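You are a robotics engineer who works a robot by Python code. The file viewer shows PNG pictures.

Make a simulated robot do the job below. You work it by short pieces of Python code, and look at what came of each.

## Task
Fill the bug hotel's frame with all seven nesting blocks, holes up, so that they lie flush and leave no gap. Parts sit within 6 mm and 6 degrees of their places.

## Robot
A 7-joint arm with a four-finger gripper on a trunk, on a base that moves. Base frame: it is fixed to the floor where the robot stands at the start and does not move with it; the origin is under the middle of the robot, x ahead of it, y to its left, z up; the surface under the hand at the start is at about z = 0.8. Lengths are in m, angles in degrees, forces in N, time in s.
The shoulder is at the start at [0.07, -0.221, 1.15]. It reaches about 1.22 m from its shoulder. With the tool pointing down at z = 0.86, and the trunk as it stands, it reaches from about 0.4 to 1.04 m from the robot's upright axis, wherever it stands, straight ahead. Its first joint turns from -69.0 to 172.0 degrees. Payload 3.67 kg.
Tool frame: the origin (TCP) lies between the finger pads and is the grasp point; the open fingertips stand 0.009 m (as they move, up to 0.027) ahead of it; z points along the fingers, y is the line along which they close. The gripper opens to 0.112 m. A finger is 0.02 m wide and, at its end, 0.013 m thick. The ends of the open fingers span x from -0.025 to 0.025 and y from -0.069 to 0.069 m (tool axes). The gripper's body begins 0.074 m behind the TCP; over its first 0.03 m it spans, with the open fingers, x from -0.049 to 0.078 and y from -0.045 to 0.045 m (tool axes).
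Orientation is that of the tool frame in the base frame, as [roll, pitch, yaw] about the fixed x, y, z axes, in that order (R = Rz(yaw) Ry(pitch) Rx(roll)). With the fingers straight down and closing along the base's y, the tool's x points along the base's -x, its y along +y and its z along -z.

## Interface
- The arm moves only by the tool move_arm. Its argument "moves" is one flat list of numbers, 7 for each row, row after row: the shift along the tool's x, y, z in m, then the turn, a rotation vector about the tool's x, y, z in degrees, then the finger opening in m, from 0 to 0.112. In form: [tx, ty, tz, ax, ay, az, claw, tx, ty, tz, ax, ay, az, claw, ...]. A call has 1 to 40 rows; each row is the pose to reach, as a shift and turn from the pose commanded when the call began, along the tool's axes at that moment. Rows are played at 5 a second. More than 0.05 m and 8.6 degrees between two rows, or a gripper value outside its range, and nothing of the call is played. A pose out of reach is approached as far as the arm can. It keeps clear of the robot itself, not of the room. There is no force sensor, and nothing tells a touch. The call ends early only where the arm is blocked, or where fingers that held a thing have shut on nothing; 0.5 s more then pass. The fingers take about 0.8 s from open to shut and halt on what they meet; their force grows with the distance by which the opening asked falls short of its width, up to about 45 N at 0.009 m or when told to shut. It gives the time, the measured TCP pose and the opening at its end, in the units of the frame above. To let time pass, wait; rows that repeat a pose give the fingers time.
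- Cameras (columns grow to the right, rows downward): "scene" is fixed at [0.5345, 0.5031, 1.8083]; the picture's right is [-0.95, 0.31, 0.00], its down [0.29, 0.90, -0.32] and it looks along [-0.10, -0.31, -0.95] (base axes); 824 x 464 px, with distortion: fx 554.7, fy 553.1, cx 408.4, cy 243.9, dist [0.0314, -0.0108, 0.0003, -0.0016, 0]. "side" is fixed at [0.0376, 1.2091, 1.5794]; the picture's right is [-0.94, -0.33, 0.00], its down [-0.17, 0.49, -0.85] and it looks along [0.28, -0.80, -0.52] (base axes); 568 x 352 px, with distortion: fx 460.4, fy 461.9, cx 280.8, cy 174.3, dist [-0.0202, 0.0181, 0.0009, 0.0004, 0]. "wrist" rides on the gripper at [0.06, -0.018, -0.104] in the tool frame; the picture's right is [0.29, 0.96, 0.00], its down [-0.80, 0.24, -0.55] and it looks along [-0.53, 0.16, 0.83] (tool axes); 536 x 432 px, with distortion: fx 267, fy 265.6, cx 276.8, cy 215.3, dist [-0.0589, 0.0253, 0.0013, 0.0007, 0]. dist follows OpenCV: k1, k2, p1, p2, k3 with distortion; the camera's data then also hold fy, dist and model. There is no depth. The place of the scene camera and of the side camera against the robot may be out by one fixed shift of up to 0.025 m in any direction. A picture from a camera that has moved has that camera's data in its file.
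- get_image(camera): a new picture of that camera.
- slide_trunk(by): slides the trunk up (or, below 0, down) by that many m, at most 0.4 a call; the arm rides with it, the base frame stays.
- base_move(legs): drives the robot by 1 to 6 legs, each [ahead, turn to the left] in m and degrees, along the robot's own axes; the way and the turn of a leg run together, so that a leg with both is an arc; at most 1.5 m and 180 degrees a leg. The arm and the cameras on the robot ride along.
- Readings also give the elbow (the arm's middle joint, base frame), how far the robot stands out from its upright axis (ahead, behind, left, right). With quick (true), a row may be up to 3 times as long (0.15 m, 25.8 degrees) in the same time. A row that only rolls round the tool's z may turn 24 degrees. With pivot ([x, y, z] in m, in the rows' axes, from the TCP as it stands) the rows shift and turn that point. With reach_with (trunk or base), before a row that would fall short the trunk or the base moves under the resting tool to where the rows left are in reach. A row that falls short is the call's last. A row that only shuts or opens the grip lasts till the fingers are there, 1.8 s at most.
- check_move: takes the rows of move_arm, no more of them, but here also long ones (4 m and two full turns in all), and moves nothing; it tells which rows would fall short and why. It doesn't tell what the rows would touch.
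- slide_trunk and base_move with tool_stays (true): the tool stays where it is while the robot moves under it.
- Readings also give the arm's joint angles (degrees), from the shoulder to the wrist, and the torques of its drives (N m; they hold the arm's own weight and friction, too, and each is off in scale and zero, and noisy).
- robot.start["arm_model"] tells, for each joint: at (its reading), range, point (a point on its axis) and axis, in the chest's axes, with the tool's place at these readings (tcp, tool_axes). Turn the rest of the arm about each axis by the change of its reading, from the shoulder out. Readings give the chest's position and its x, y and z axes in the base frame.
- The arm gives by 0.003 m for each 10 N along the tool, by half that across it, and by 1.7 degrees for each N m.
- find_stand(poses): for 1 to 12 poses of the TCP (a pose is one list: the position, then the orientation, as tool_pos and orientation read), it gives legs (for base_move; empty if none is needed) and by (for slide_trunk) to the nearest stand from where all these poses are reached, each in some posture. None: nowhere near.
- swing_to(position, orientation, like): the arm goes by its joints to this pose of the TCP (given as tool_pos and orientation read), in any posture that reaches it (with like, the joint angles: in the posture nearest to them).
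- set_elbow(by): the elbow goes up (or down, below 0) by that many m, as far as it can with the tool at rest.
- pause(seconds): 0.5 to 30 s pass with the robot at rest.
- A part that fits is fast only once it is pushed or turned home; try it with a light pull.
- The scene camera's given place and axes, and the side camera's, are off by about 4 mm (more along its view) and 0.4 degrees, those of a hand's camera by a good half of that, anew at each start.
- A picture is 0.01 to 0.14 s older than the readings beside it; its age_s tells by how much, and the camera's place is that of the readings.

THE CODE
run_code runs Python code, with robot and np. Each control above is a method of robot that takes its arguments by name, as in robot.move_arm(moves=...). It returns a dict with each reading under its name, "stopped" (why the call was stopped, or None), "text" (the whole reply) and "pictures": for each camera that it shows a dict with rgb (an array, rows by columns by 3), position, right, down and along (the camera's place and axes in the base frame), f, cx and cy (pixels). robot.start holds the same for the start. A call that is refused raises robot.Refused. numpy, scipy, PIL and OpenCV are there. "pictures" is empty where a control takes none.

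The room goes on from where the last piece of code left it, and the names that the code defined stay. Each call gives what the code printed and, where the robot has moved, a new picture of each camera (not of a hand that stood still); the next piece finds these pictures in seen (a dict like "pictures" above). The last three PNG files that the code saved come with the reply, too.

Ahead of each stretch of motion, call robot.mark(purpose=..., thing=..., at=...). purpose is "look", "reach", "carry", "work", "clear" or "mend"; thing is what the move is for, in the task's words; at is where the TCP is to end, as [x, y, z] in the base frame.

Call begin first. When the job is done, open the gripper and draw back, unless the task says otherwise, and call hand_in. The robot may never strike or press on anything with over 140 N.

Request:
begin()

```text
The code runs in /workdir/runs/start0.
clock: 0.0
tool_pos: [0.5076, 0.176, 1.159]
orientation: [179.9, 0.1, -180.0]
finger_gap: 0.112
joint angles: [163.5, -7.0, 44.8, 110.0, -8.4, -53.7, 49.8]
joint torques: [22.71, 19.31, 2.82, -16.5, 0.02, 0.07, 0.29]
elbow: [0.2428, -0.1334, 1.6352]
trunk travel left (down, up): [-0.598, 0.242]
robot x, y, heading: [0.0026, 0.0005, 0.1]
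stands out: [0.576, 0.28, 0.3, 0.3]
chest position: [-0.0006, -0.0007, 1.15]
chest axes: [[1.0, 0.0, -0.0001], [0.0, 1.0, 0.0001], [0.0001, -0.0001, 1.0]]
at 0 s; pictures: scene, wrist, side
```

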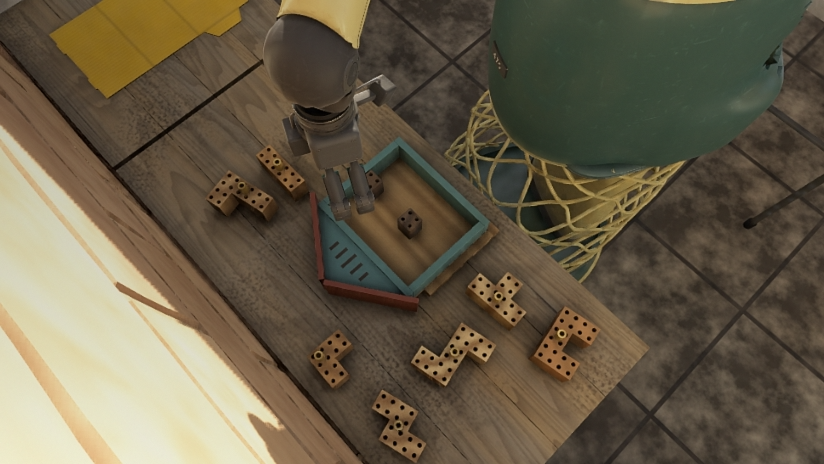

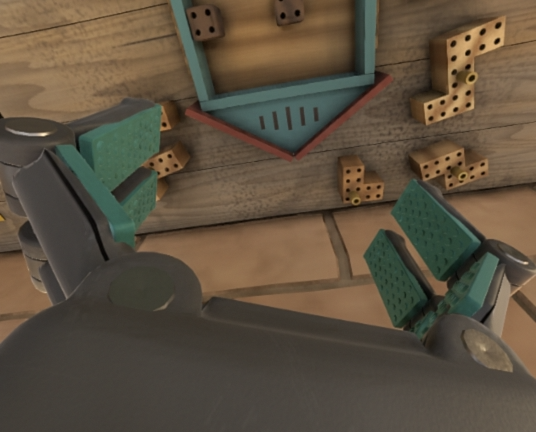

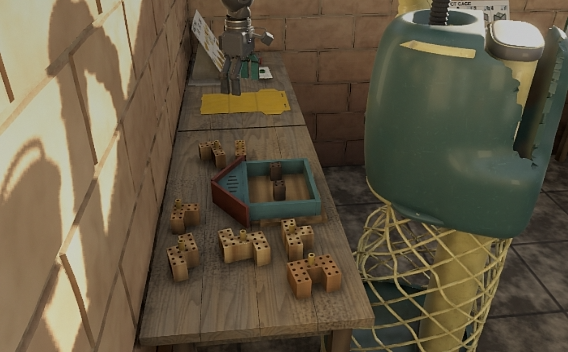

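```python
import cv2, numpy as np
from PIL import Image
print(robot.start.keys())
for k,v in robot.start.items():
    if k not in('pictures','text'): print(k,v)
P=robot.start['pictures']
for k,v in P.items():
    print(k,{a:(b if a!='rgb' else b.shape) for a,b in v.items()})
def crop(img,x0,y0,x1,y1,s,name):
    c=img[y0:y1,x0:x1]
    c=cv2.resize(c,None,fx=s,fy=s,interpolation=cv2.INTER_CUBIC)
    Image.fromarray(c).save(name)
crop(P['scene']['rgb'],290,120,520,330,5,'a.png')
crop(P['scene']['rgb'],290,250,620,464,4,'b.png')
crop(P['scene']['rgb'],190,130,330,240,8,'c.png')
```

```text
dict_keys(['stopped', 'text', 'clock', 'tool_pos', 'orientation', 'finger_gap', 'joint angles', 'joint torques', 'elbow', 'trunk travel left (down, up)', 'robot x, y, heading', 'stands out', 'chest position', 'chest axes', 'pictures', 'arm_model'])
stopped None
clock 0.0
tool_pos [0.5076, 0.176, 1.159]
orientation [179.9, 0.1, -180.0]
finger_gap 0.112
joint angles [163.5, -7.0, 44.8, 110.0, -8.4, -53.7, 49.8]
joint torques [22.71, 19.31, 2.82, -16.5, 0.02, 0.07, 0.29]
elbow [0.2428, -0.1334, 1.6352]
trunk travel left (down, up) [-0.598, 0.242]
robot x, y, heading [0.0026, 0.0005, 0.1]
stands out [0.576, 0.28, 0.3, 0.3]
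chest position [-0.0006, -0.0007, 1.15]
chest axes [[1.0, 0.0, -0.0001], [0.0, 1.0, 0.0001], [0.0001, -0.0001, 1.0]]
arm_model {'at': [163.48, -6.99, 44.78, 110.01, -8.38, -53.65, 49.76], 'range': [[-66.0, 170.0], [-23.0, 147.0], [-147.0, 147.0], [2.0, 144.0], [-164.0, 164.0], [-115.0, 115.0], [-172.0, 172.0]], 'point': [[0.0699, -0.1361, 0.0001], [0.0699, -0.2214, 0.0001], [0.1139, -0.2024, 0.1486], [0.2405, -0.1325, 0.4846], [0.3383, -0.0251, 0.4227], [0.5081, 0.1757, 0.2293], [0.5081, 0.1757, 0.1743]], 'axis': [[0.0, -1.0, 0.0001], [0.9588, 0.0, -0.2842], [0.2821, 0.1217, 0.9516], [-0.6999, 0.7046, 0.1173], [0.5201, 0.6153, -0.5925], [0.7638, -0.6455, 0.0001], [0.0002, 0.0001, -1.0]], 'slides': [False, False, False, False, False, False, False], 'tcp': [0.5081, 0.1758, 0.0078], 'tool_axes': [[-1.0, -0.0006, -0.0002], [-0.0006, 1.0, 0.0001], [0.0002, 0.0001, -1.0]]}
scene {'position': array([0.5345, 0.5031, 1.8083]), 'right': array([-0.9513,  0.3083,  0.    ]), 'down': array([ 0.2917,  0.9003, -0.323 ]), 'along': array([-0.0996, -0.3073, -0.9464]), 'f': 554.7, 'cx': 408.4, 'cy': 243.9, 'fy': 553.1, 'dist': array([ 0.0314, -0.0108,  0.0003, -0.0016,  0.    ]), 'model': 'radial', 'age_s': 0.101, 'rgb': (464, 824, 3)}
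wrist {'position': array([0.4482, 0.1566, 1.2607]), 'right': array([-0.2884,  0.9575,  0.0011]), 'down': array([0.7973, 0.2395, 0.554 ]), 'along': array([ 0.5302,  0.1607, -0.8325]), 'f': 267.0, 'cx': 276.8, 'cy': 215.3, 'fy': 265.6, 'dist': array([-0.0589,  0.0253,  0.0013,  0.0007,  0.    ]), 'model': 'radial', 'age_s': 0.097, 'rgb': (432, 536, 3)}
side {'position': array([0.0376, 1.2091, 1.5794]), 'right': array([-0.9439, -0.3302,  0.    ]), 'down': array([-0.1727,  0.4937, -0.8523]), 'along': array([ 0.2814, -0.8045, -0.5231]), 'f': 460.4, 'cx': 280.8, 'cy': 174.3, 'fy': 461.9, 'dist': array([-0.0202,  0.0181,  0.0009,  0.0004,  0.    ]), 'model': 'radial', 'age_s': 0.075, 'rgb': (352, 568, 3)}
at 0 s; pictures: a.png, b.png, c.png
```

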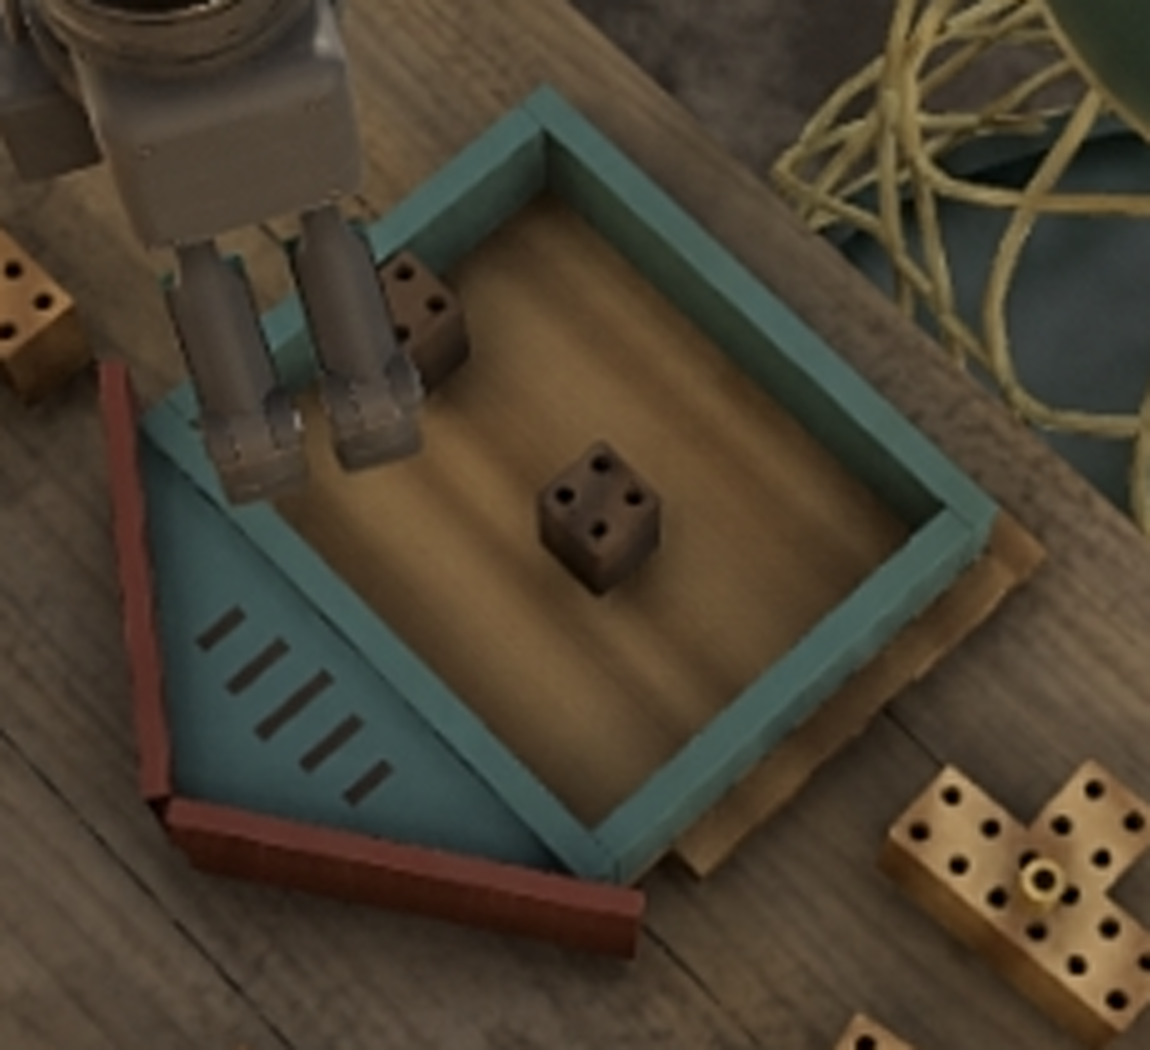

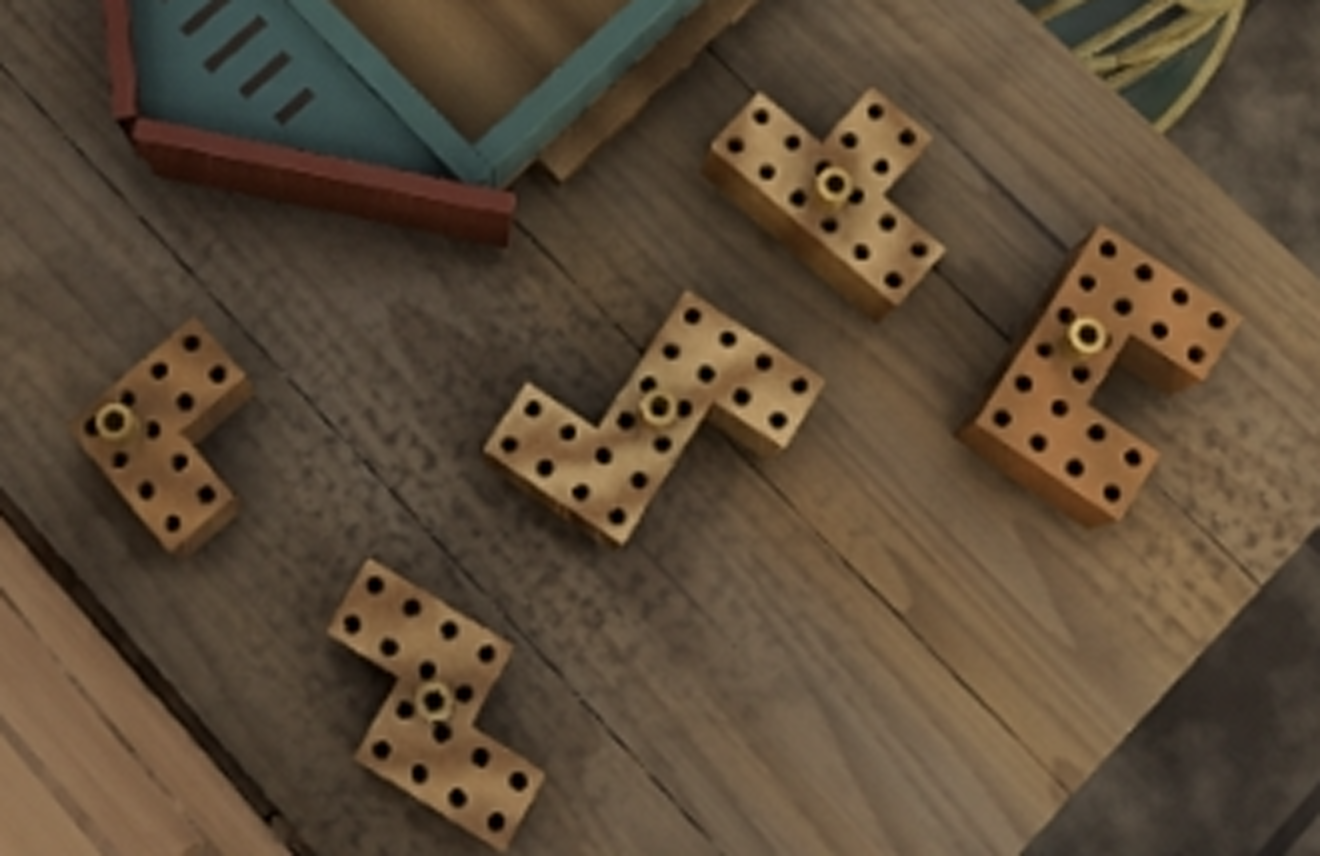

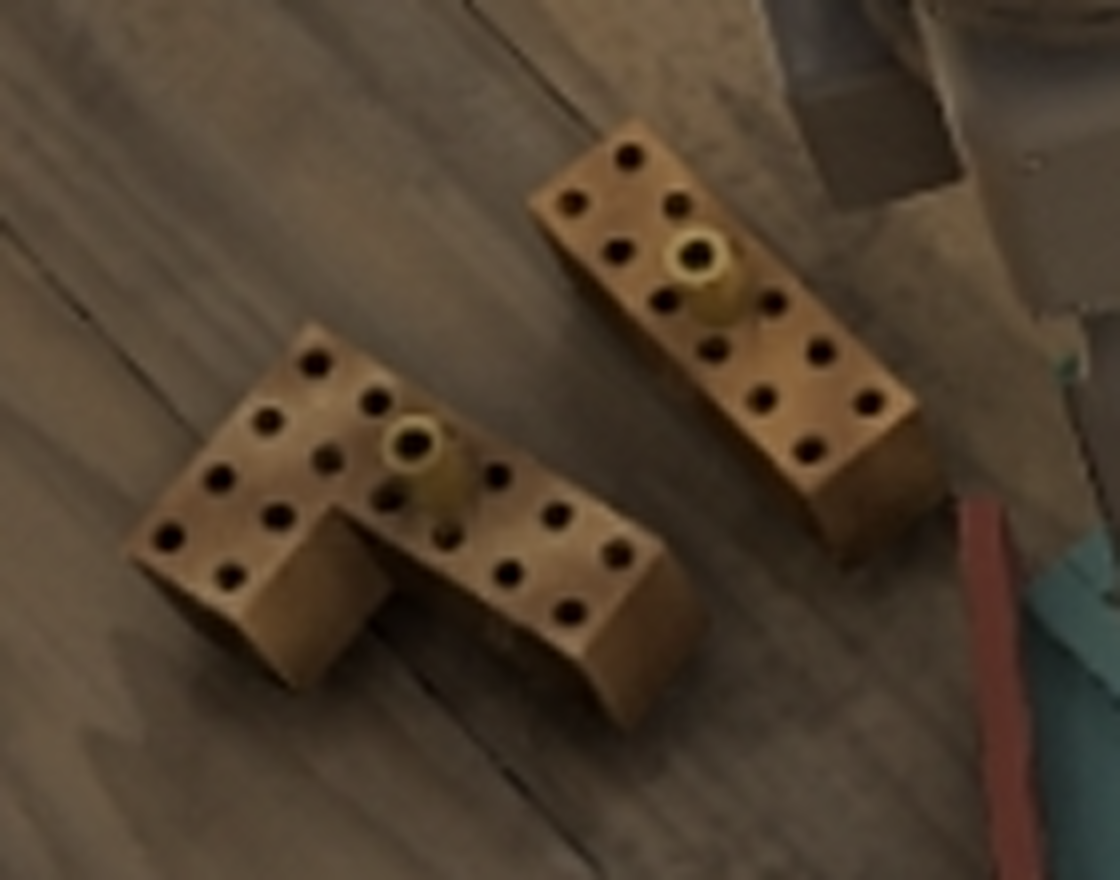

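```python
crop(P['wrist']['rgb'],140,0,400,220,5,'a.png')
crop(P['wrist']['rgb'],320,0,536,220,5,'b.png')
crop(P['side']['rgb'],150,120,360,310,6,'c.png')
```

```text
at 0 s; pictures: a.png, b.png, c.png
```

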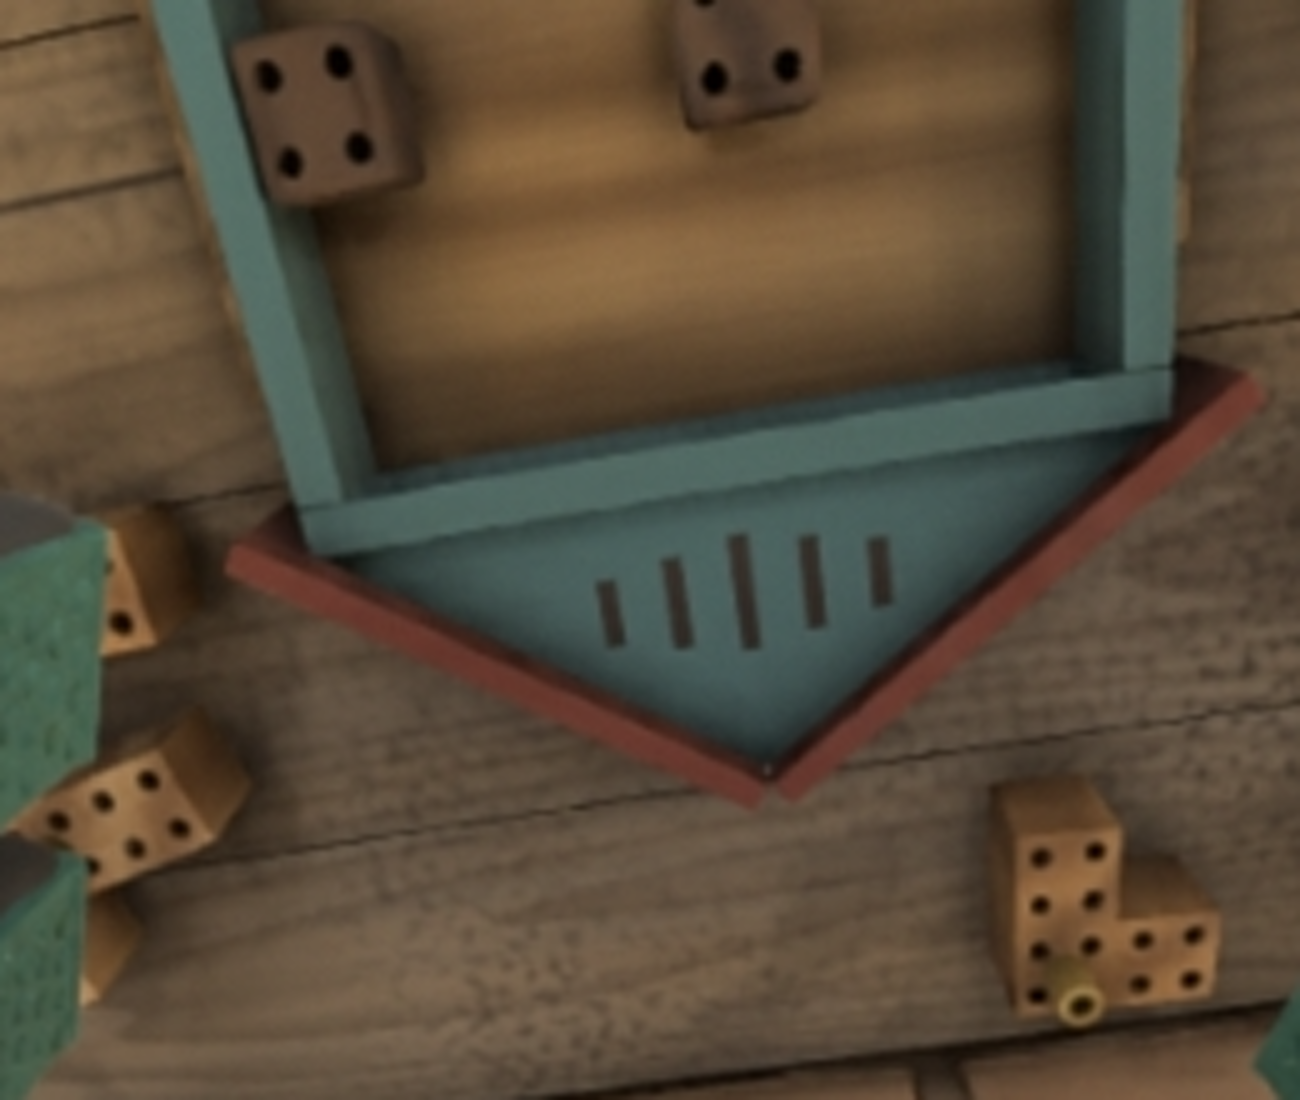

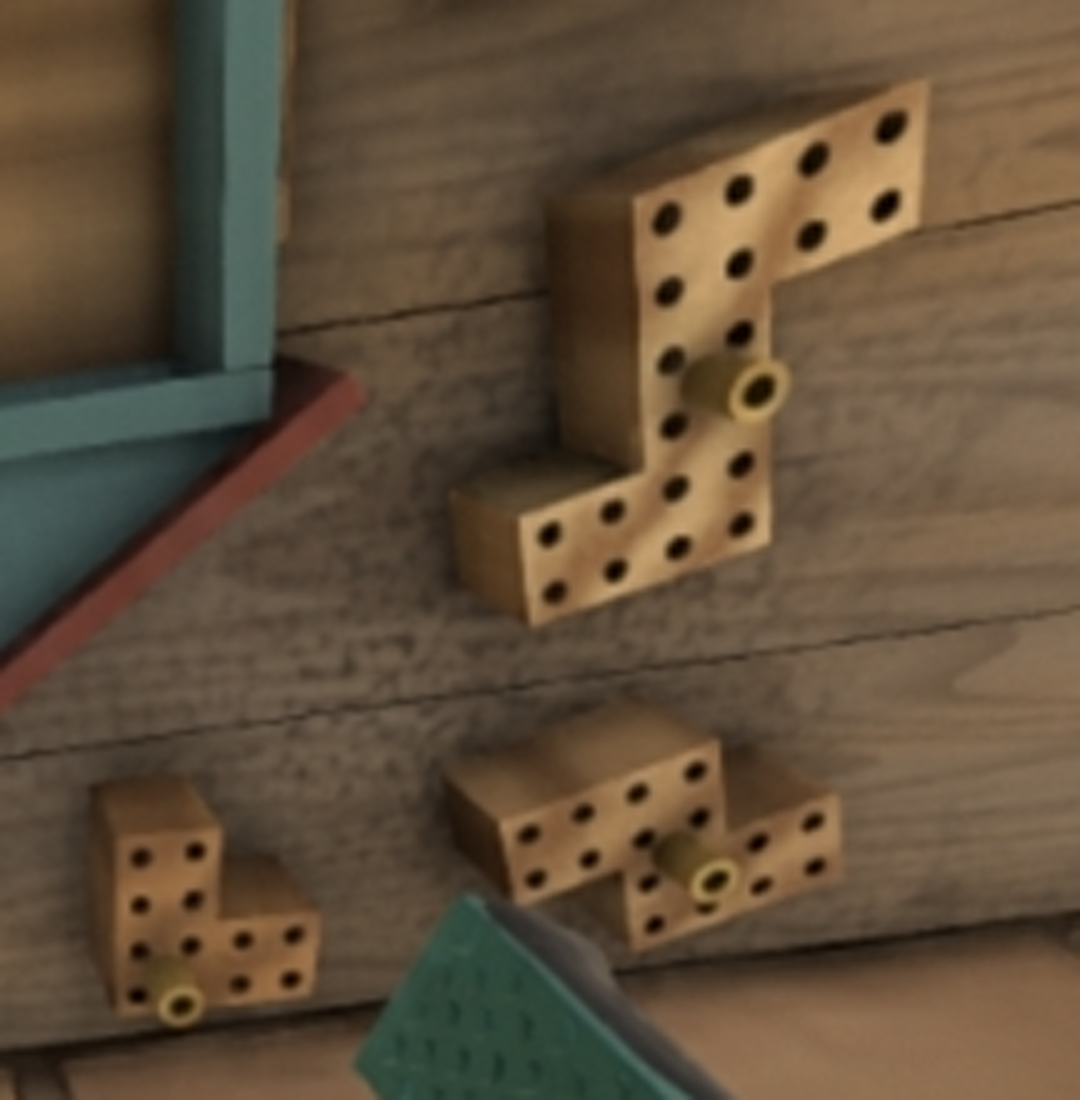

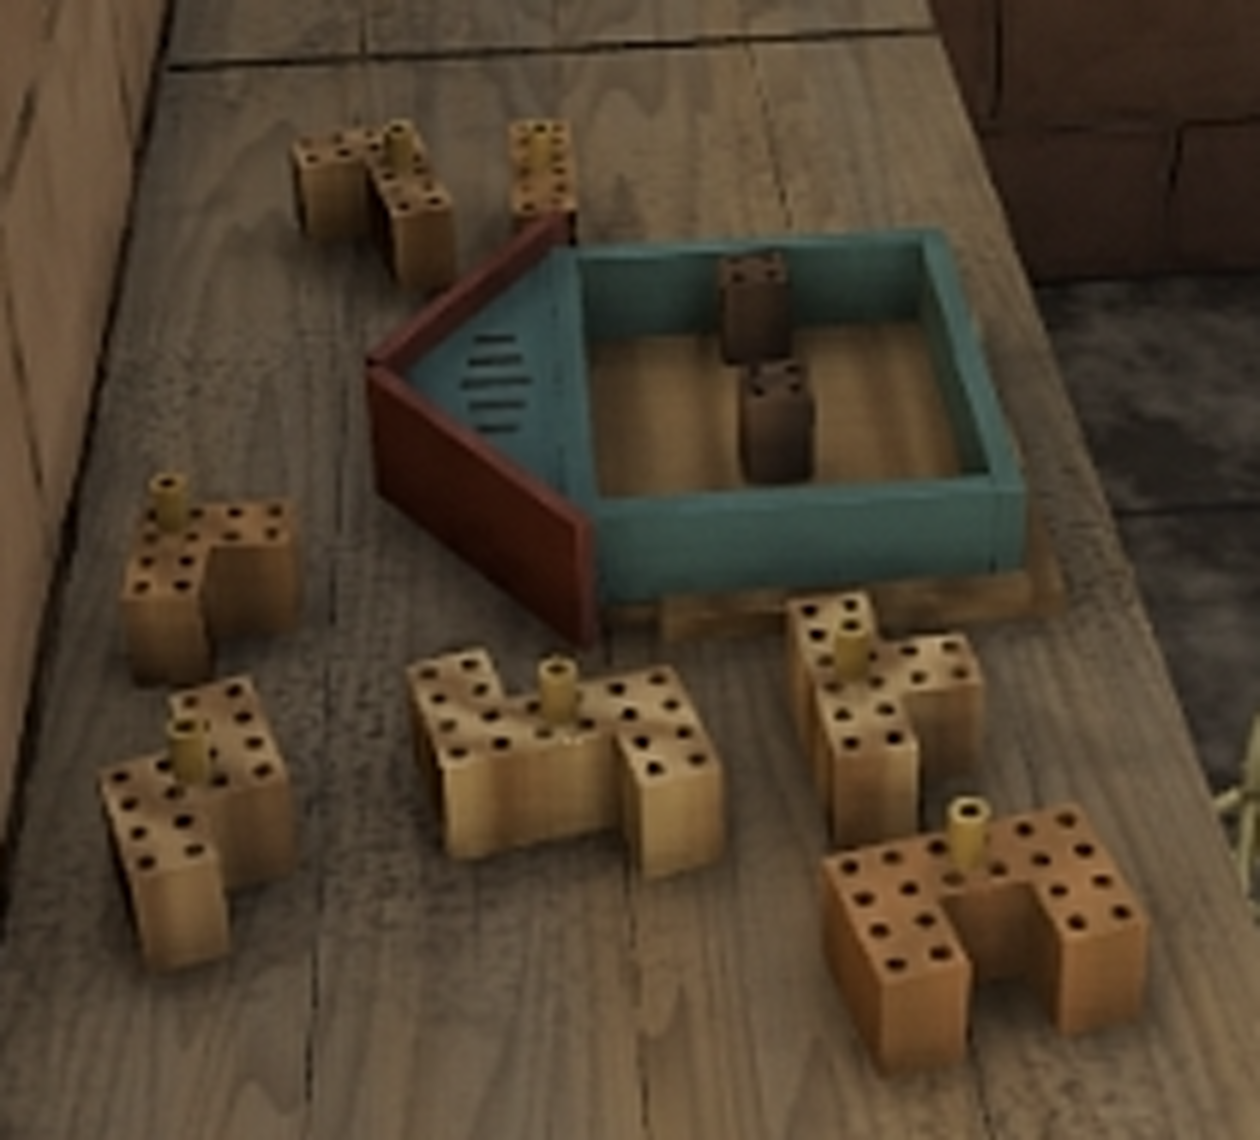

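```python
from scipy.spatial.transform import Rotation as Rot
from scipy import ndimage as ndi, optimize as opt
def grab(cam,n=6):
    ims=[]
    for i in range(n):
        r=robot.get_image(camera=cam); p=r['pictures'][cam]; ims.append(p['rgb'].astype(float))
    p=dict(p); p['avg']=np.mean(ims,0); p['std']=np.std(ims,0).mean(); p['rgb']=np.clip(p['avg']+.5,0,255).astype(np.uint8)
    return p,r
S0={}
for c in ('scene','side','wrist'):
    S0[c],r=grab(c); print(c,S0[c]['std'],S0[c]['position'],S0[c]['along'])
print(r['text'])
def camR(p):
    R=np.array([p['right'],p['down'],p['along']]).T
    u,s,vt=np.linalg.svd(R); return u@vt
def K(p): return np.array([[p['f'],0,p['cx']],[0,p['fy'],p['cy']],[0,0,1]])
def proj(p,X,R=None,t=None):
    R=camR(p) if R is None else R; t=p['position'] if t is None else t
    X=np.atleast_2d(X); c=(X-t)@R
    x=c[:,0]/c[:,2]; y=c[:,1]/c[:,2]; k1,k2,p1,p2,k3=p['dist']
    r2=x*x+y*y; d=1+k1*r2+k2*r2**2+k3*r2**3
    xd=x*d+2*p1*x*y+p2*(r2+2*x*x); yd=y*d+p1*(r2+2*y*y)+2*p2*x*y
    return np.c_[p['f']*xd+p['cx'],p['fy']*yd+p['cy']]
def ray(p,uv,R=None):
    R=camR(p) if R is None else R
    uv=np.atleast_2d(np.array(uv,float))
    n=cv2.undistortPointsIter(uv.reshape(-1,1,2),K(p),np.array(p['dist'],float),None,None,(3,50,1e-9)).reshape(-1,2)
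    d=np.c_[n,np.ones(len(n))]@R.T
    return d/np.linalg.norm(d,axis=1)[:,None]
def onz(p,uv,z,R=None,t=None):
    t=p['position'] if t is None else t
    d=ray(p,uv,R); return t+d*((z-t[2])/d[:,2])[:,None]
def tri(obs):
    A=np.zeros((3,3));b=np.zeros(3)
    for p,uv in obs:
        d=ray(p,uv)[0]; M=np.eye(3)-np.outer(d,d); A+=M; b+=M@p['position']
    X=np.linalg.solve(A,b)
    return X,[np.round(proj(p,X)[0]-uv,1) for p,uv in obs]
def c2p(x,y,x0,y0,s): return np.array([(x+.5)/s-.5+x0,(y+.5)/s-.5+y0])
# Z5 hole
print(tri([(S0['scene'],c2p(800,385,290,250,4)),(S0['wrist'],c2p(890,127,320,0,5)),(S0['side'],c2p(697,759,150,120,6))]))
print(tri([(S0['scene'],c2p(510,444,290,250,4)),(S0['wrist'],c2p(554,592,320,0,5)),(S0['side'],c2p(428,673,150,120,6))]))
print(tri([(S0['scene'],c2p(659,407,290,250,4)),(S0['wrist'],c2p(759,390,320,0,5)),(S0['side'],c2p(558,670,150,120,6))]))
```

```text
scene 0.6629194226186479 [0.5345 0.5031 1.8083] [-0.0996 -0.3073 -0.9464]
side 0.6629344785416212 [0.0376 1.2091 1.5794] [ 0.2814 -0.8045 -0.5231]
wrist 3.5438862073283235 [0.4482 0.1566 1.2607] [ 0.5302  0.1607 -0.8325]
taken
(array([0.35347261, 0.41461593, 0.85584204]), [array([3.8, 0.5]), array([-5.6,  4.9]), array([ 0.1, -0.9])])
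(array([0.47846914, 0.40080684, 0.85530352]), [array([4.1, 0.9]), array([-4.1,  3.5]), array([ 0.3, -0.6])])
(array([0.41588463, 0.40770724, 0.87912245]), [array([4.3, 0.6]), array([-5.3,  4.4]), array([ 0.1, -0.8])])
at 0 s; pictures: none, as the robot has not moved
```

```python
def blobs(p,sig,thr=0.12,up=4):
    g=p.get('avg',p['rgb']).astype(np.float32)
    g=(g[...,0]*.55+g[...,1]*.45)
    G=cv2.resize(g,None,fx=up,fy=up,interpolation=cv2.INTER_CUBIC)
    s=sig*up
    k=int(s*4.6)|1
    bg=cv2.morphologyEx(cv2.GaussianBlur(G,(0,0),up*.4),cv2.MORPH_CLOSE,cv2.getStructuringElement(cv2.MORPH_ELLIPSE,(k,k)))
    D=np.clip((bg-G)/(bg+5),0,1)
    Ds=cv2.GaussianBlur(D,(0,0),s*.6)
    mx=(ndi.maximum_filter(Ds,size=int(s*2)|1)==Ds)&(Ds>thr)
    out=[]
    for y,x in zip(*np.nonzero(mx)):
        r=int(s*2.4)
        if y<r or x<r or y>=G.shape[0]-r-1 or x>=G.shape[1]-r-1: continue
        W=D[y-r:y+r+1,x-r:x+r+1]
        pk=W[r-2:r+3,r-2:r+3].max()
        lab,n=ndi.label(W>pk*.5)
        if lab[r,r]==0: continue
        m=lab==lab[r,r]
        if m[0].any() or m[-1].any() or m[:,0].any() or m[:,-1].any(): continue
        w=np.minimum(W-pk*.5,pk*.3)*m
        yy,xx=np.mgrid[-r:r+1,-r:r+1]
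        cx=x+(w*xx).sum()/w.sum(); cy=y+(w*yy).sum()/w.sum()
        out.append([(cx+.5)/up-.5,(cy+.5)/up-.5,pk,np.sqrt(m.sum()/np.pi)/up])
    return np.array(out)
B0={'scene':blobs(S0['scene'],1.8,.3),'side':blobs(S0['side'],1.3,.2),'wrist':blobs(S0['wrist'],2.4,.25)}
def show(p,box,s,name,pts=(),pts2=(),lines=(),gain=1):
    x0,y0,x1,y1=[int(v) for v in box]; x0=max(x0,0); y0=max(y0,0)
    c=cv2.resize(np.clip(p['rgb'][y0:y1,x0:x1]*float(gain),0,255).astype(np.uint8),None,fx=s,fy=s,interpolation=cv2.INTER_CUBIC)
    f=lambda q:(int(round(((q[0]-x0+.5)*s-.5)*16)),int(round(((q[1]-y0+.5)*s-.5)*16)))
    for q in pts: cv2.circle(c,f(q),2*16,(0,255,0),-1,cv2.LINE_AA,4)
    for q in pts2:
        if np.abs(q[:2]).max()<3000: cv2.circle(c,f(q),5*16,(255,0,255),1,cv2.LINE_AA,4)
    for L in lines:
        for a,b in zip(L[:-1],L[1:]):
            if max(np.abs(a).max(),np.abs(b).max())<3000: cv2.line(c,f(a),f(b),(255,255,0),1,cv2.LINE_AA,4)
    if name: Image.fromarray(c).save(name)
    return c
show(S0['scene'],(190,130,620,464),3,'a.png',B0['scene'])
show(S0['side'],(150,120,360,310),6,'b.png',B0['side'])
show(S0['wrist'],(130,0,536,220),3,'c.png',B0['wrist'])
X=onz(S0['scene'],B0['scene'][:,:2],0.856)
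from scipy.spatial import cKDTree
d,_=cKDTree(X).query(X,2); print(np.round(np.sort(d[:,1])*1000,1))
```

```text
[ 9.6  9.6  9.8  9.8 10.5 10.6 10.6 10.6 10.8 11.8 11.8 12.  12.  12.
 12.1 12.1 12.3 12.5 12.7 12.7 12.9 12.9 12.9 12.9 12.9 13.1 13.8 13.8
 14.2 14.3 14.3 14.4 14.4 14.5 14.7 14.7 14.9 15.6 16.4 16.4 17.1 17.1
 17.1 17.2 17.2 17.2 17.3 17.3 17.5 17.5 17.5 17.5 17.5 17.5 17.5 17.5
 17.5 17.5 17.6 17.6 17.6 17.6 17.6 17.6 17.6 17.6 17.6 17.6 17.6 17.6
 17.6 17.6 17.6 17.6 17.6 17.6 17.7 17.7 17.7 17.7 17.7 17.7 17.7 17.7
 17.7 17.7 17.7 17.7 17.7 17.7 17.7 17.7 17.7 17.7 17.7 17.7 17.7 17.8
 17.8 17.8 17.8 17.8 17.8 17.8 17.8 17.8 17.8 17.8 17.8 17.8 17.8 17.9
 17.9 17.9 17.9 17.9 17.9 17.9 17.9 17.9 17.9 17.9 17.9 17.9 17.9 17.9
 17.9 17.9 17.9 18.  18.  18.  20.6 20.6 22.7 22.7 24.1 25.8 25.8 29.5
 31.2 32.4 36.9 43.9 44.6 44.6 48.7 55.9 55.9 59.8 68.1]
at 0 s; pictures: a.png, b.png, c.png
```

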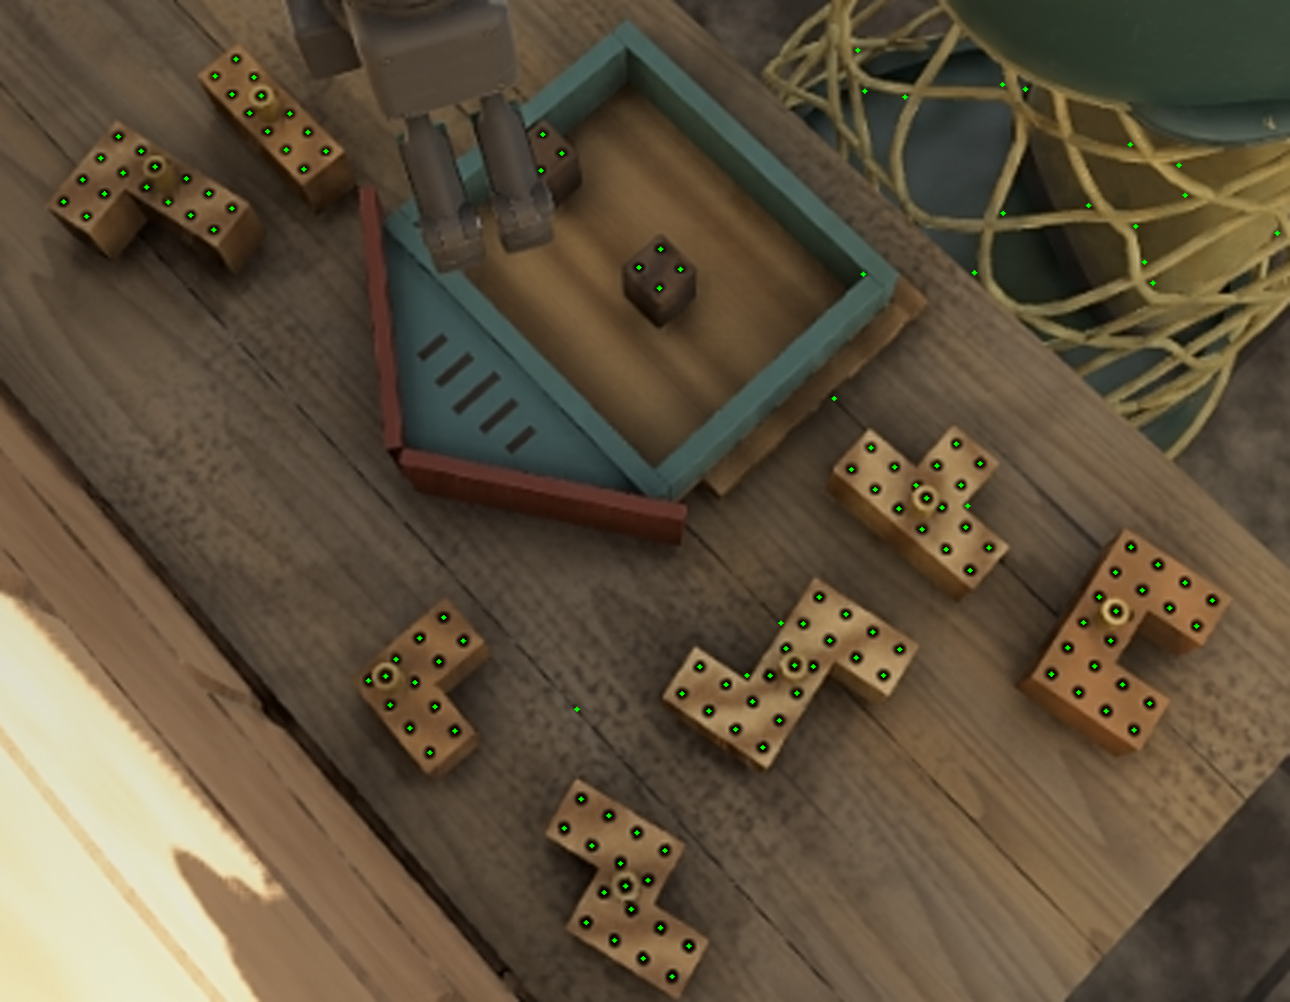

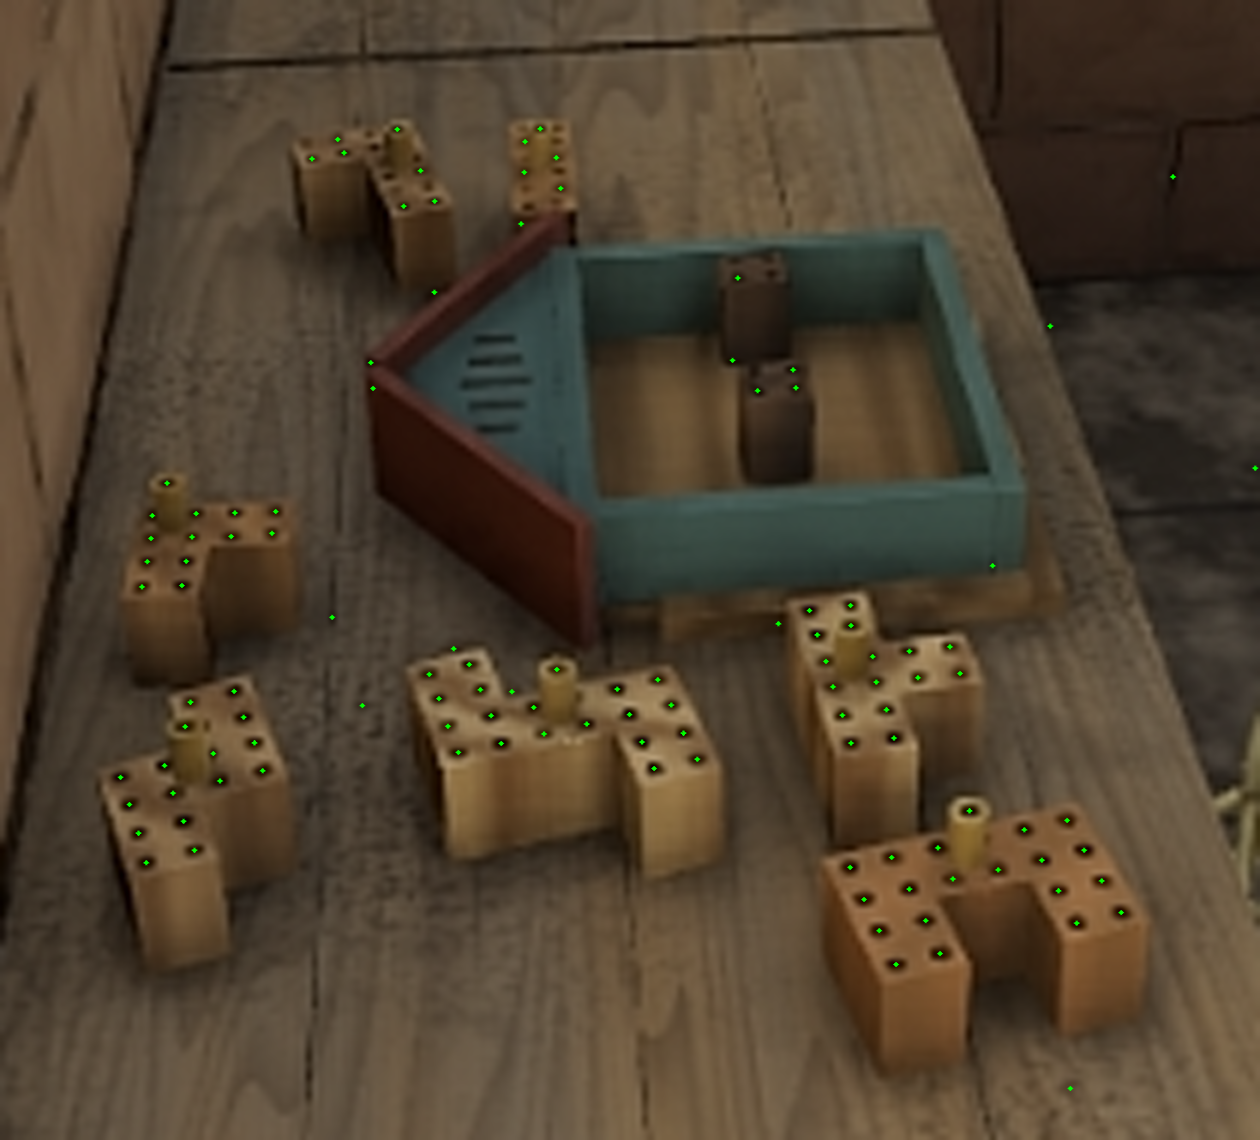

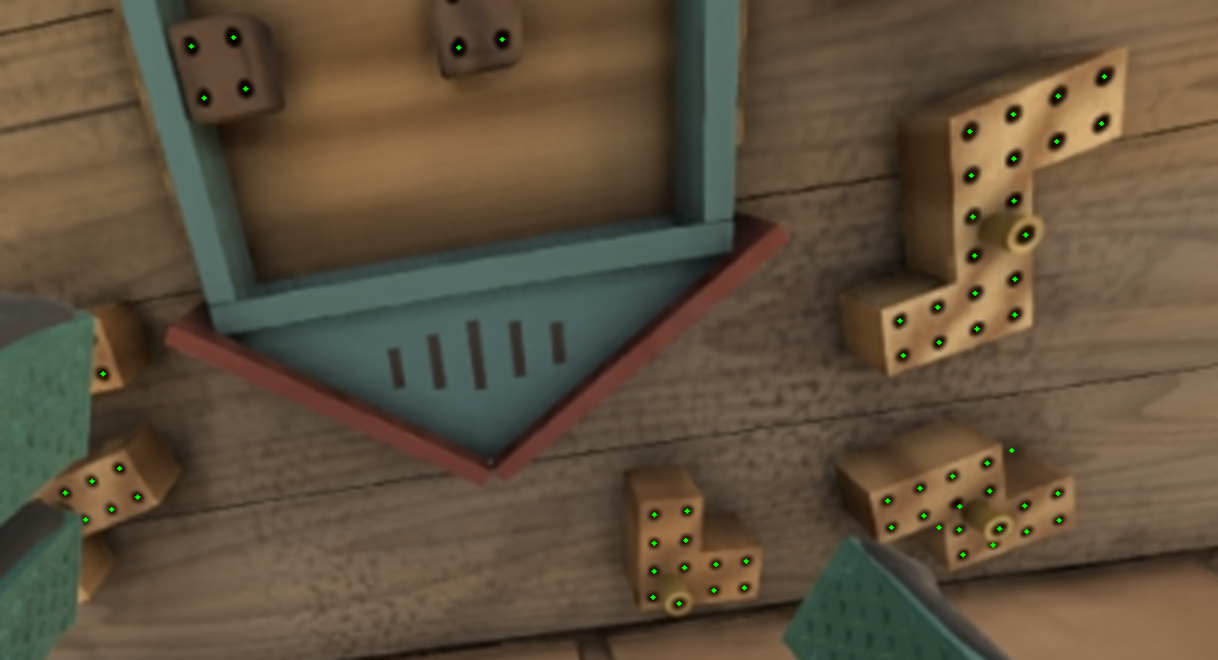

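```python
cellpx={'I3':[(270,113),(306,150),(234,76)],'L4':[(166,183),(211,211),(121,155),(83,198)],'L3':[(392,682),(441,639),(432,730)],
'S4':[(642,856),(609,916),(586,822),(665,951)],'Z5':[(791,671),(757,724),(704,689),(824,618),(878,653)],
'T4':[(920,508),(967,549),(873,468),(958,465)],'U5':[(1105,619),(1073,670),(1128,707),(1137,569),(1191,604)]}
def R2(a): a=np.radians(a); return np.array([[np.cos(a),-np.sin(a)],[np.sin(a),np.cos(a)]])
cells={};pose0={}
for n,l in cellpx.items():
    X=onz(S0['scene'],[c2p(x,y,190,130,3) for x,y in l],0.856)[:,:2]
    d=X[1]-X[0]; a=np.degrees(np.arctan2(d[1],d[0]))
    c=(X-X[0])@R2(a)/0.0355
    cells[n]=np.round(c)+0; o=X[0]
    if n=='S4': cells[n]=cells[n]-[.5,0]; o=(X[0]+X[1])/2
    pose0[n]=np.r_[o,a]; print(n,np.round(pose0[n],3),cells[n].tolist())
Xf=onz(S0['scene'],[c2p(x,y,290,120,5) for x,y in [(545,128),(948,503),(590,832),(404,303),(599,496)]],0.865); print(Xf)
print(np.linalg.norm(Xf[0]-Xf[1]),np.linalg.norm(Xf[2]-Xf[1]))
d=Xf[2]-Xf[1]; af=np.degrees(np.arctan2(d[1],d[0])); of=(Xf[0]+Xf[2])/2; print(af,of)
print((Xf[:,:2]-of[:2])@R2(af)/0.0355)
```

```text
I3 [ 6.19000e-01 -2.80000e-02  1.15469e+02] [[0.0, 0.0], [1.0, 0.0], [-1.0, 0.0]]
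L4 [  0.692  -0.    129.302] [[0.0, 0.0], [1.0, 0.0], [-1.0, 0.0], [-1.0, -1.0]]
L3 [   0.638    0.341 -155.683] [[0.0, 0.0], [1.0, 0.0], [0.0, -1.0]]
S4 [ 0.546  0.486 42.206] [[-0.5, 0.0], [0.5, 0.0], [-0.5, -1.0], [0.5, 1.0]]
Z5 [ 0.422  0.405 38.043] [[0.0, 0.0], [1.0, 0.0], [1.0, -1.0], [-1.0, 0.0], [-1.0, 1.0]]
T4 [  0.319   0.339 118.923] [[0.0, 0.0], [1.0, 0.0], [-1.0, 0.0], [0.0, 1.0]]
U5 [ 0.242  0.432 36.52 ] [[0.0, 0.0], [1.0, 0.0], [1.0, 1.0], [-1.0, 0.0], [-1.0, 1.0]]
[[3.91368691e-01 8.58399766e-04 8.65000000e-01]
 [2.98284516e-01 1.93054424e-01 8.65000000e-01]
 [4.60639661e-01 2.70702001e-01 8.65000000e-01]
 [4.63876801e-01 5.49082582e-02 8.65000000e-01]
 [4.18530653e-01 1.51201688e-01 8.65000000e-01]]
0.21355087267624548 0.17996760606846593
25.559811543872378 [0.42600418 0.1357802  0.865     ]
[[-2.51995275e+00 -3.00772235e+00]
 [-2.54955728e+00  3.00772235e+00]
 [ 2.51995275e+00  3.00772235e+00]
 [-2.04567236e-02 -2.51542819e+00]
 [-2.49242339e-03  4.82725169e-01]]
at 0 s; pictures: none, as the robot has not moved
```

```python
names=list(cells)
free={(x,y+.5) for x in range(-2,3) for y in range(-3,3)}-{(0,-2.5),(0,.5)}
pl={}
for n in names:
    pl[n]={}
    for r in (0,90,180,270):
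        c=np.round(cells[n]@R2(r).T*2)/2
        for f in free:
            o=np.array(f)-c[0]; s=frozenset(map(tuple,c+o))
            if s<=free: pl[n].setdefault(s,[]).append((tuple(o),r))
sols=[]
def solve(rem,left,cur):
    if not rem: sols.append(dict(cur)); return
    c=min(rem)
    for n in left:
        for s in pl[n]:
            if c in s and s<=rem: solve(rem-s,[m for m in left if m!=n],cur+[(n,s)])
solve(frozenset(free),names,[])
print(len(sols))
wrap=lambda a:(a+180)%360-180
for s in sols:
    for x in range(2,-3,-1):
        print(' '.join(next((n for n in s if (x,y+.5) in s[n]),'##') for y in range(2,-4,-1)))
    for n in names: print(n,[(np.array(o).tolist(),r,round(wrap(af+r-pose0[n][2]))) for o,r in pl[n][s[n]]])
```

```text
1
L3 L3 T4 T4 T4 S4
L3 U5 U5 T4 S4 S4
L4 U5 ## Z5 S4 ##
L4 U5 U5 Z5 Z5 Z5
L4 L4 I3 I3 I3 Z5
I3 [([-2.0, -0.5], 90, 0), ([-2.0, -0.5], 270, -180)]
L4 [([-1.0, 2.5], 0, -104)]
L3 [([2.0, 2.5], 270, 91)]
S4 [([1.0, -2.0], 90, 73), ([1.0, -2.0], 270, -107)]
Z5 [([-1.0, -1.5], 90, 78), ([-1.0, -1.5], 270, -102)]
T4 [([2.0, -0.5], 90, -3)]
U5 [([0.0, 1.5], 180, 169)]
at 0 s; pictures: none, as the robot has not moved
```

```python
sol=sols[0]
cells['F']=np.array([[0,-2.5],[0,.5]])
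Q=np.array([[1,1],[1,-1],[-1,1],[-1,-1]])
def locpts(n,g):
    h=(cells[n][:,None,:]*g['pitch']+Q[None]*g['pitch']*g['hf']).reshape(-1,2)
    h=np.c_[h,np.zeros(len(h))]
    if n!='F': h=np.r_[h,[[0,0,g['kh']]]]
    return h
def wpts(n,pose,g,z=None):
    h=locpts(n,g); z=(g['zf'] if n=='F' else g['zt']) if z is None else z
    return np.c_[h[:,:2]@R2(pose[2]).T+pose[:2],h[:,2]+z]
G=dict(pitch=.0355,hf=.25,kh=.024,zt=.856,zf=.865)
poses={n:pose0[n].copy() for n in names}; poses['F']=np.r_[of[:2],af]
CC={'scene':np.zeros(6),'side':np.zeros(6),'wrist':np.zeros(6),'shift':np.zeros(3)}
views=[dict(cam=c,p=S0[c],B=B0[c],objs=list(poses),d=np.zeros(6)) for c in ('scene','side','wrist')]
def campose(v,CC,d=None):
    p=v['p'];R=camR(p);c=CC[v['cam']]
    R2_=R@Rot.from_rotvec(c[3:]).as_matrix(); t=p['position']+R@c[:3]
    if v['cam']!='wrist': t=t+CC['shift']
    else:
        d=v['d'] if d is None else d
        t=t+d[:3]; R2_=Rot.from_rotvec(d[3:]).as_matrix()@R2_
    return R2_,t
def occl(W,t,rad=.0125):
    # holes hidden by own stub
    k=W[-1]; ok=np.ones(len(W),bool)
    for i,w in enumerate(W[:-1]):
        s=np.linspace(.25,1,6)*(k[2]-w[2])/(t[2]-w[2])
        q=w[:2]+s[:,None]*(t[:2]-w[:2])
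        if np.linalg.norm(q-k[:2],axis=1).min()<rad: ok[i]=False
    return ok
def match(v,tol,search=0,pre=None):
    R,t=campose(v,CC); T=cKDTree(v['B'][:,:2]); v['m']={}
    for n in v['objs']:
        W=wpts(n,poses[n],G)
        if ((W-t)@R)[:,2].min()<.03: continue
        uv=proj(v['p'],W,R,t)
        if pre is not None: uv=uv+pre
        if search:
            best=max(((np.exp(-(T.query(uv+[a,b])[0]/1.2)**2).sum()-.002*(a*a+b*b),a,b) for a in np.arange(-search,search+.1,.5) for b in np.arange(-search,search+.1,.5)))
            uv=uv+best[1:]
        d,j=T.query(uv); ok=d<tol
        if n!='F': ok&=occl(W,t,.0115)
        if ok.sum()>=3: v['m'][n]=(np.nonzero(ok)[0],v['B'][j[ok],:2])
def BA(verbose=True):
    gk=list(G); pk=list(poses); wv=[v for v in views if v['cam']=='wrist']
    x0=np.r_[[G[k] for k in gk],np.concatenate([poses[k] for k in pk]),CC['scene'],CC['side'],CC['wrist'],CC['shift'],np.concatenate([v['d'] for v in wv])]
    def unp(x):
        g=dict(zip(gk,x)); i=len(gk); ps={}
        for k in pk: ps[k]=x[i:i+3]; i+=3
        cc={'scene':x[i:i+6],'side':x[i+6:i+12],'wrist':x[i+12:i+18],'shift':x[i+18:i+21]}; i+=21
        return g,ps,cc,x[i:].reshape(-1,6)
    def res(x,det=False):
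        g,ps,cc,ds=unp(x); out=[]; iw=0
        for v in views:
            if v['cam']=='wrist': R,t=campose(v,cc,ds[iw]); iw+=1
            else: R,t=campose(v,cc)
            e=np.concatenate([(proj(v['p'],wpts(n,ps[n],g)[i],R,t)-uv).ravel() for n,(i,uv) in v['m'].items()])
            if det: print(v['cam'],{n:len(m[0]) for n,m in v['m'].items()},'rms',np.round(np.sqrt((e**2).mean()),3))
            e=e/.2; out.append(np.sign(e)*np.sqrt(2*4*(np.sqrt(1+e*e/4)-1)))
        a=np.radians(.3)
        out+=[cc['scene']/[.003,.003,.006,a,a,a],cc['side']/[.003,.003,.006,a,a,a],cc['wrist']/[.002,.002,.003,a*.6,a*.6,a*.6],cc['shift']/.014,(ds/([.0008]*3+[np.radians(.1)]*3)).ravel()]
        return np.concatenate(out)
    s=opt.least_squares(res,x0,x_scale='jac')
    g,ps,cc,ds=unp(s.x); G.update(g); poses.update(ps); CC.update(cc)
    for v,d in zip(wv,ds): v['d']=d
    if verbose:
        res(s.x,True); sg,sp,sc,_=unp(np.sqrt(np.diag(np.linalg.inv(s.jac.T@s.jac))))
        print({k:(round(G[k],5),round(sg[k],5)) for k in G})
        for k in pk: print(k,np.round(poses[k],4),np.round(sp[k],4))
        for k in CC: print(k,np.round(CC[k][:3]*1000,1),np.round(np.degrees(CC[k][3:]),2),'+-',np.round(sc[k][:3]*1000,1))
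        print(np.round(np.c_[ds[:,:3]*1000,np.degrees(ds[:,3:])],2))
np.set_printoptions(suppress=True,linewidth=160)
match(views[0],1.5,2); match(views[1],1.2,4); match(views[2],2.5,5,pre=np.array([5,-7]))
BA()
for v in views: match(v,1.0)
BA()
def ov(v,box,s,name):
    R,t=campose(v,CC)
    show(v['p'],box,s,name,np.concatenate([m[1] for m in v['m'].values()]),np.concatenate([proj(v['p'],wpts(n,poses[n],G),R,t) for n in v['objs']]))
ov(views[0],(190,130,620,464),3,'a.png');ov(views[1],(150,120,360,310),6,'b.png');ov(views[2],(130,0,536,220),3,'c.png')
```

```text
scene {'I3': 11, 'L4': 15, 'L3': 11, 'S4': 17, 'Z5': 19, 'T4': 15, 'U5': 19, 'F': 7} rms 0.092
side {'I3': 3, 'L4': 7, 'L3': 11, 'S4': 14, 'Z5': 19, 'T4': 14, 'U5': 20, 'F': 4} rms 0.101
wrist {'L4': 6, 'L3': 11, 'S4': 15, 'Z5': 19, 'F': 6} rms 0.169
{'pitch': (np.float64(0.03591), np.float64(0.00021)), 'hf': (np.float64(0.25027), np.float64(0.00051)), 'kh': (np.float64(0.02409), np.float64(0.00023)), 'zt': (np.float64(0.85041), np.float64(0.00373)), 'zf': (np.float64(0.86065), np.float64(0.00371))}
I3 [  0.6102  -0.022  115.4905] [0.0027 0.0026 0.2473]
L4 [  0.6837   0.0056 128.996 ] [0.0029 0.0025 0.1924]
L3 [   0.6284    0.3499 -156.1193] [0.0027 0.0025 0.2024]
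S4 [ 0.535   0.4963 41.77  ] [0.0026 0.0029 0.1635]
Z5 [ 0.4103  0.4142 38.5494] [0.0025 0.0026 0.1507]
T4 [  0.3065   0.3474 119.8177] [0.0026 0.0025 0.1929]
U5 [ 0.2283  0.4411 36.725 ] [0.0028 0.0028 0.167 ]
F [ 0.4149  0.1432 25.5747] [0.0025 0.0022 0.1542]
scene [ 1.4 -0.3 -2.4] [-0.02 -0.12 -0.09] +- [2.7 2.6 3.8]
side [-0.8  0.5  1.8] [ 0.05 -0.12 -0.02] +- [2.5 2.8 4.9]
wrist [-0.3  0.1  0.2] [-0.05 -0.02  0.06] +- [2.  2.  2.9]
shift [-11.5  10.1   0.7] [] +- [3.8 4.6 4.2]
[[ 0.04 -0.03 -0.    0.01 -0.02 -0.02]]
scene {'I3': 11, 'L4': 16, 'L3': 11, 'S4': 17, 'Z5': 19, 'T4': 15, 'U5': 20, 'F': 7} rms 0.094
side {'I3': 3, 'L4': 7, 'L3': 11, 'S4': 14, 'Z5': 19, 'T4': 14, 'U5': 20, 'F': 4} rms 0.101
wrist {'L4': 6, 'L3': 12, 'S4': 14, 'Z5': 20, 'F': 6} rms 0.096
{'pitch': (np.float64(0.03592), np.float64(0.00021)), 'hf': (np.float64(0.25019), np.float64(0.00051)), 'kh': (np.float64(0.0241), np.float64(0.00023)), 'zt': (np.float64(0.85039), np.float64(0.00373)), 'zf': (np.float64(0.86063), np.float64(0.00371))}
I3 [  0.6103  -0.022  115.4908] [0.0027 0.0026 0.2473]
L4 [  0.6837   0.0057 128.9944] [0.0029 0.0025 0.1924]
L3 [   0.6285    0.3501 -156.1252] [0.0027 0.0025 0.2003]
S4 [ 0.5351  0.4965 41.7687] [0.0026 0.0029 0.1635]
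Z5 [ 0.4103  0.4144 38.5514] [0.0025 0.0026 0.15  ]
T4 [  0.3065   0.3476 119.8179] [0.0026 0.0025 0.1929]
U5 [ 0.2283  0.4412 36.7309] [0.0028 0.0028 0.1666]
F [ 0.4149  0.1434 25.5759] [0.0025 0.0022 0.1542]
scene [ 1.4 -0.3 -2.4] [-0.02 -0.13 -0.09] +- [2.7 2.6 3.8]
side [-0.8  0.5  1.8] [ 0.05 -0.12 -0.02] +- [2.5 2.8 4.9]
wrist [-0.3  0.1  0.2] [-0.06 -0.01  0.06] +- [2.  2.  2.9]
shift [-11.5  10.3   0.7] [] +- [3.8 4.6 4.2]
[[ 0.04 -0.03 -0.    0.01 -0.02 -0.02]]
at 0 s; pictures: a.png, b.png, c.png
```

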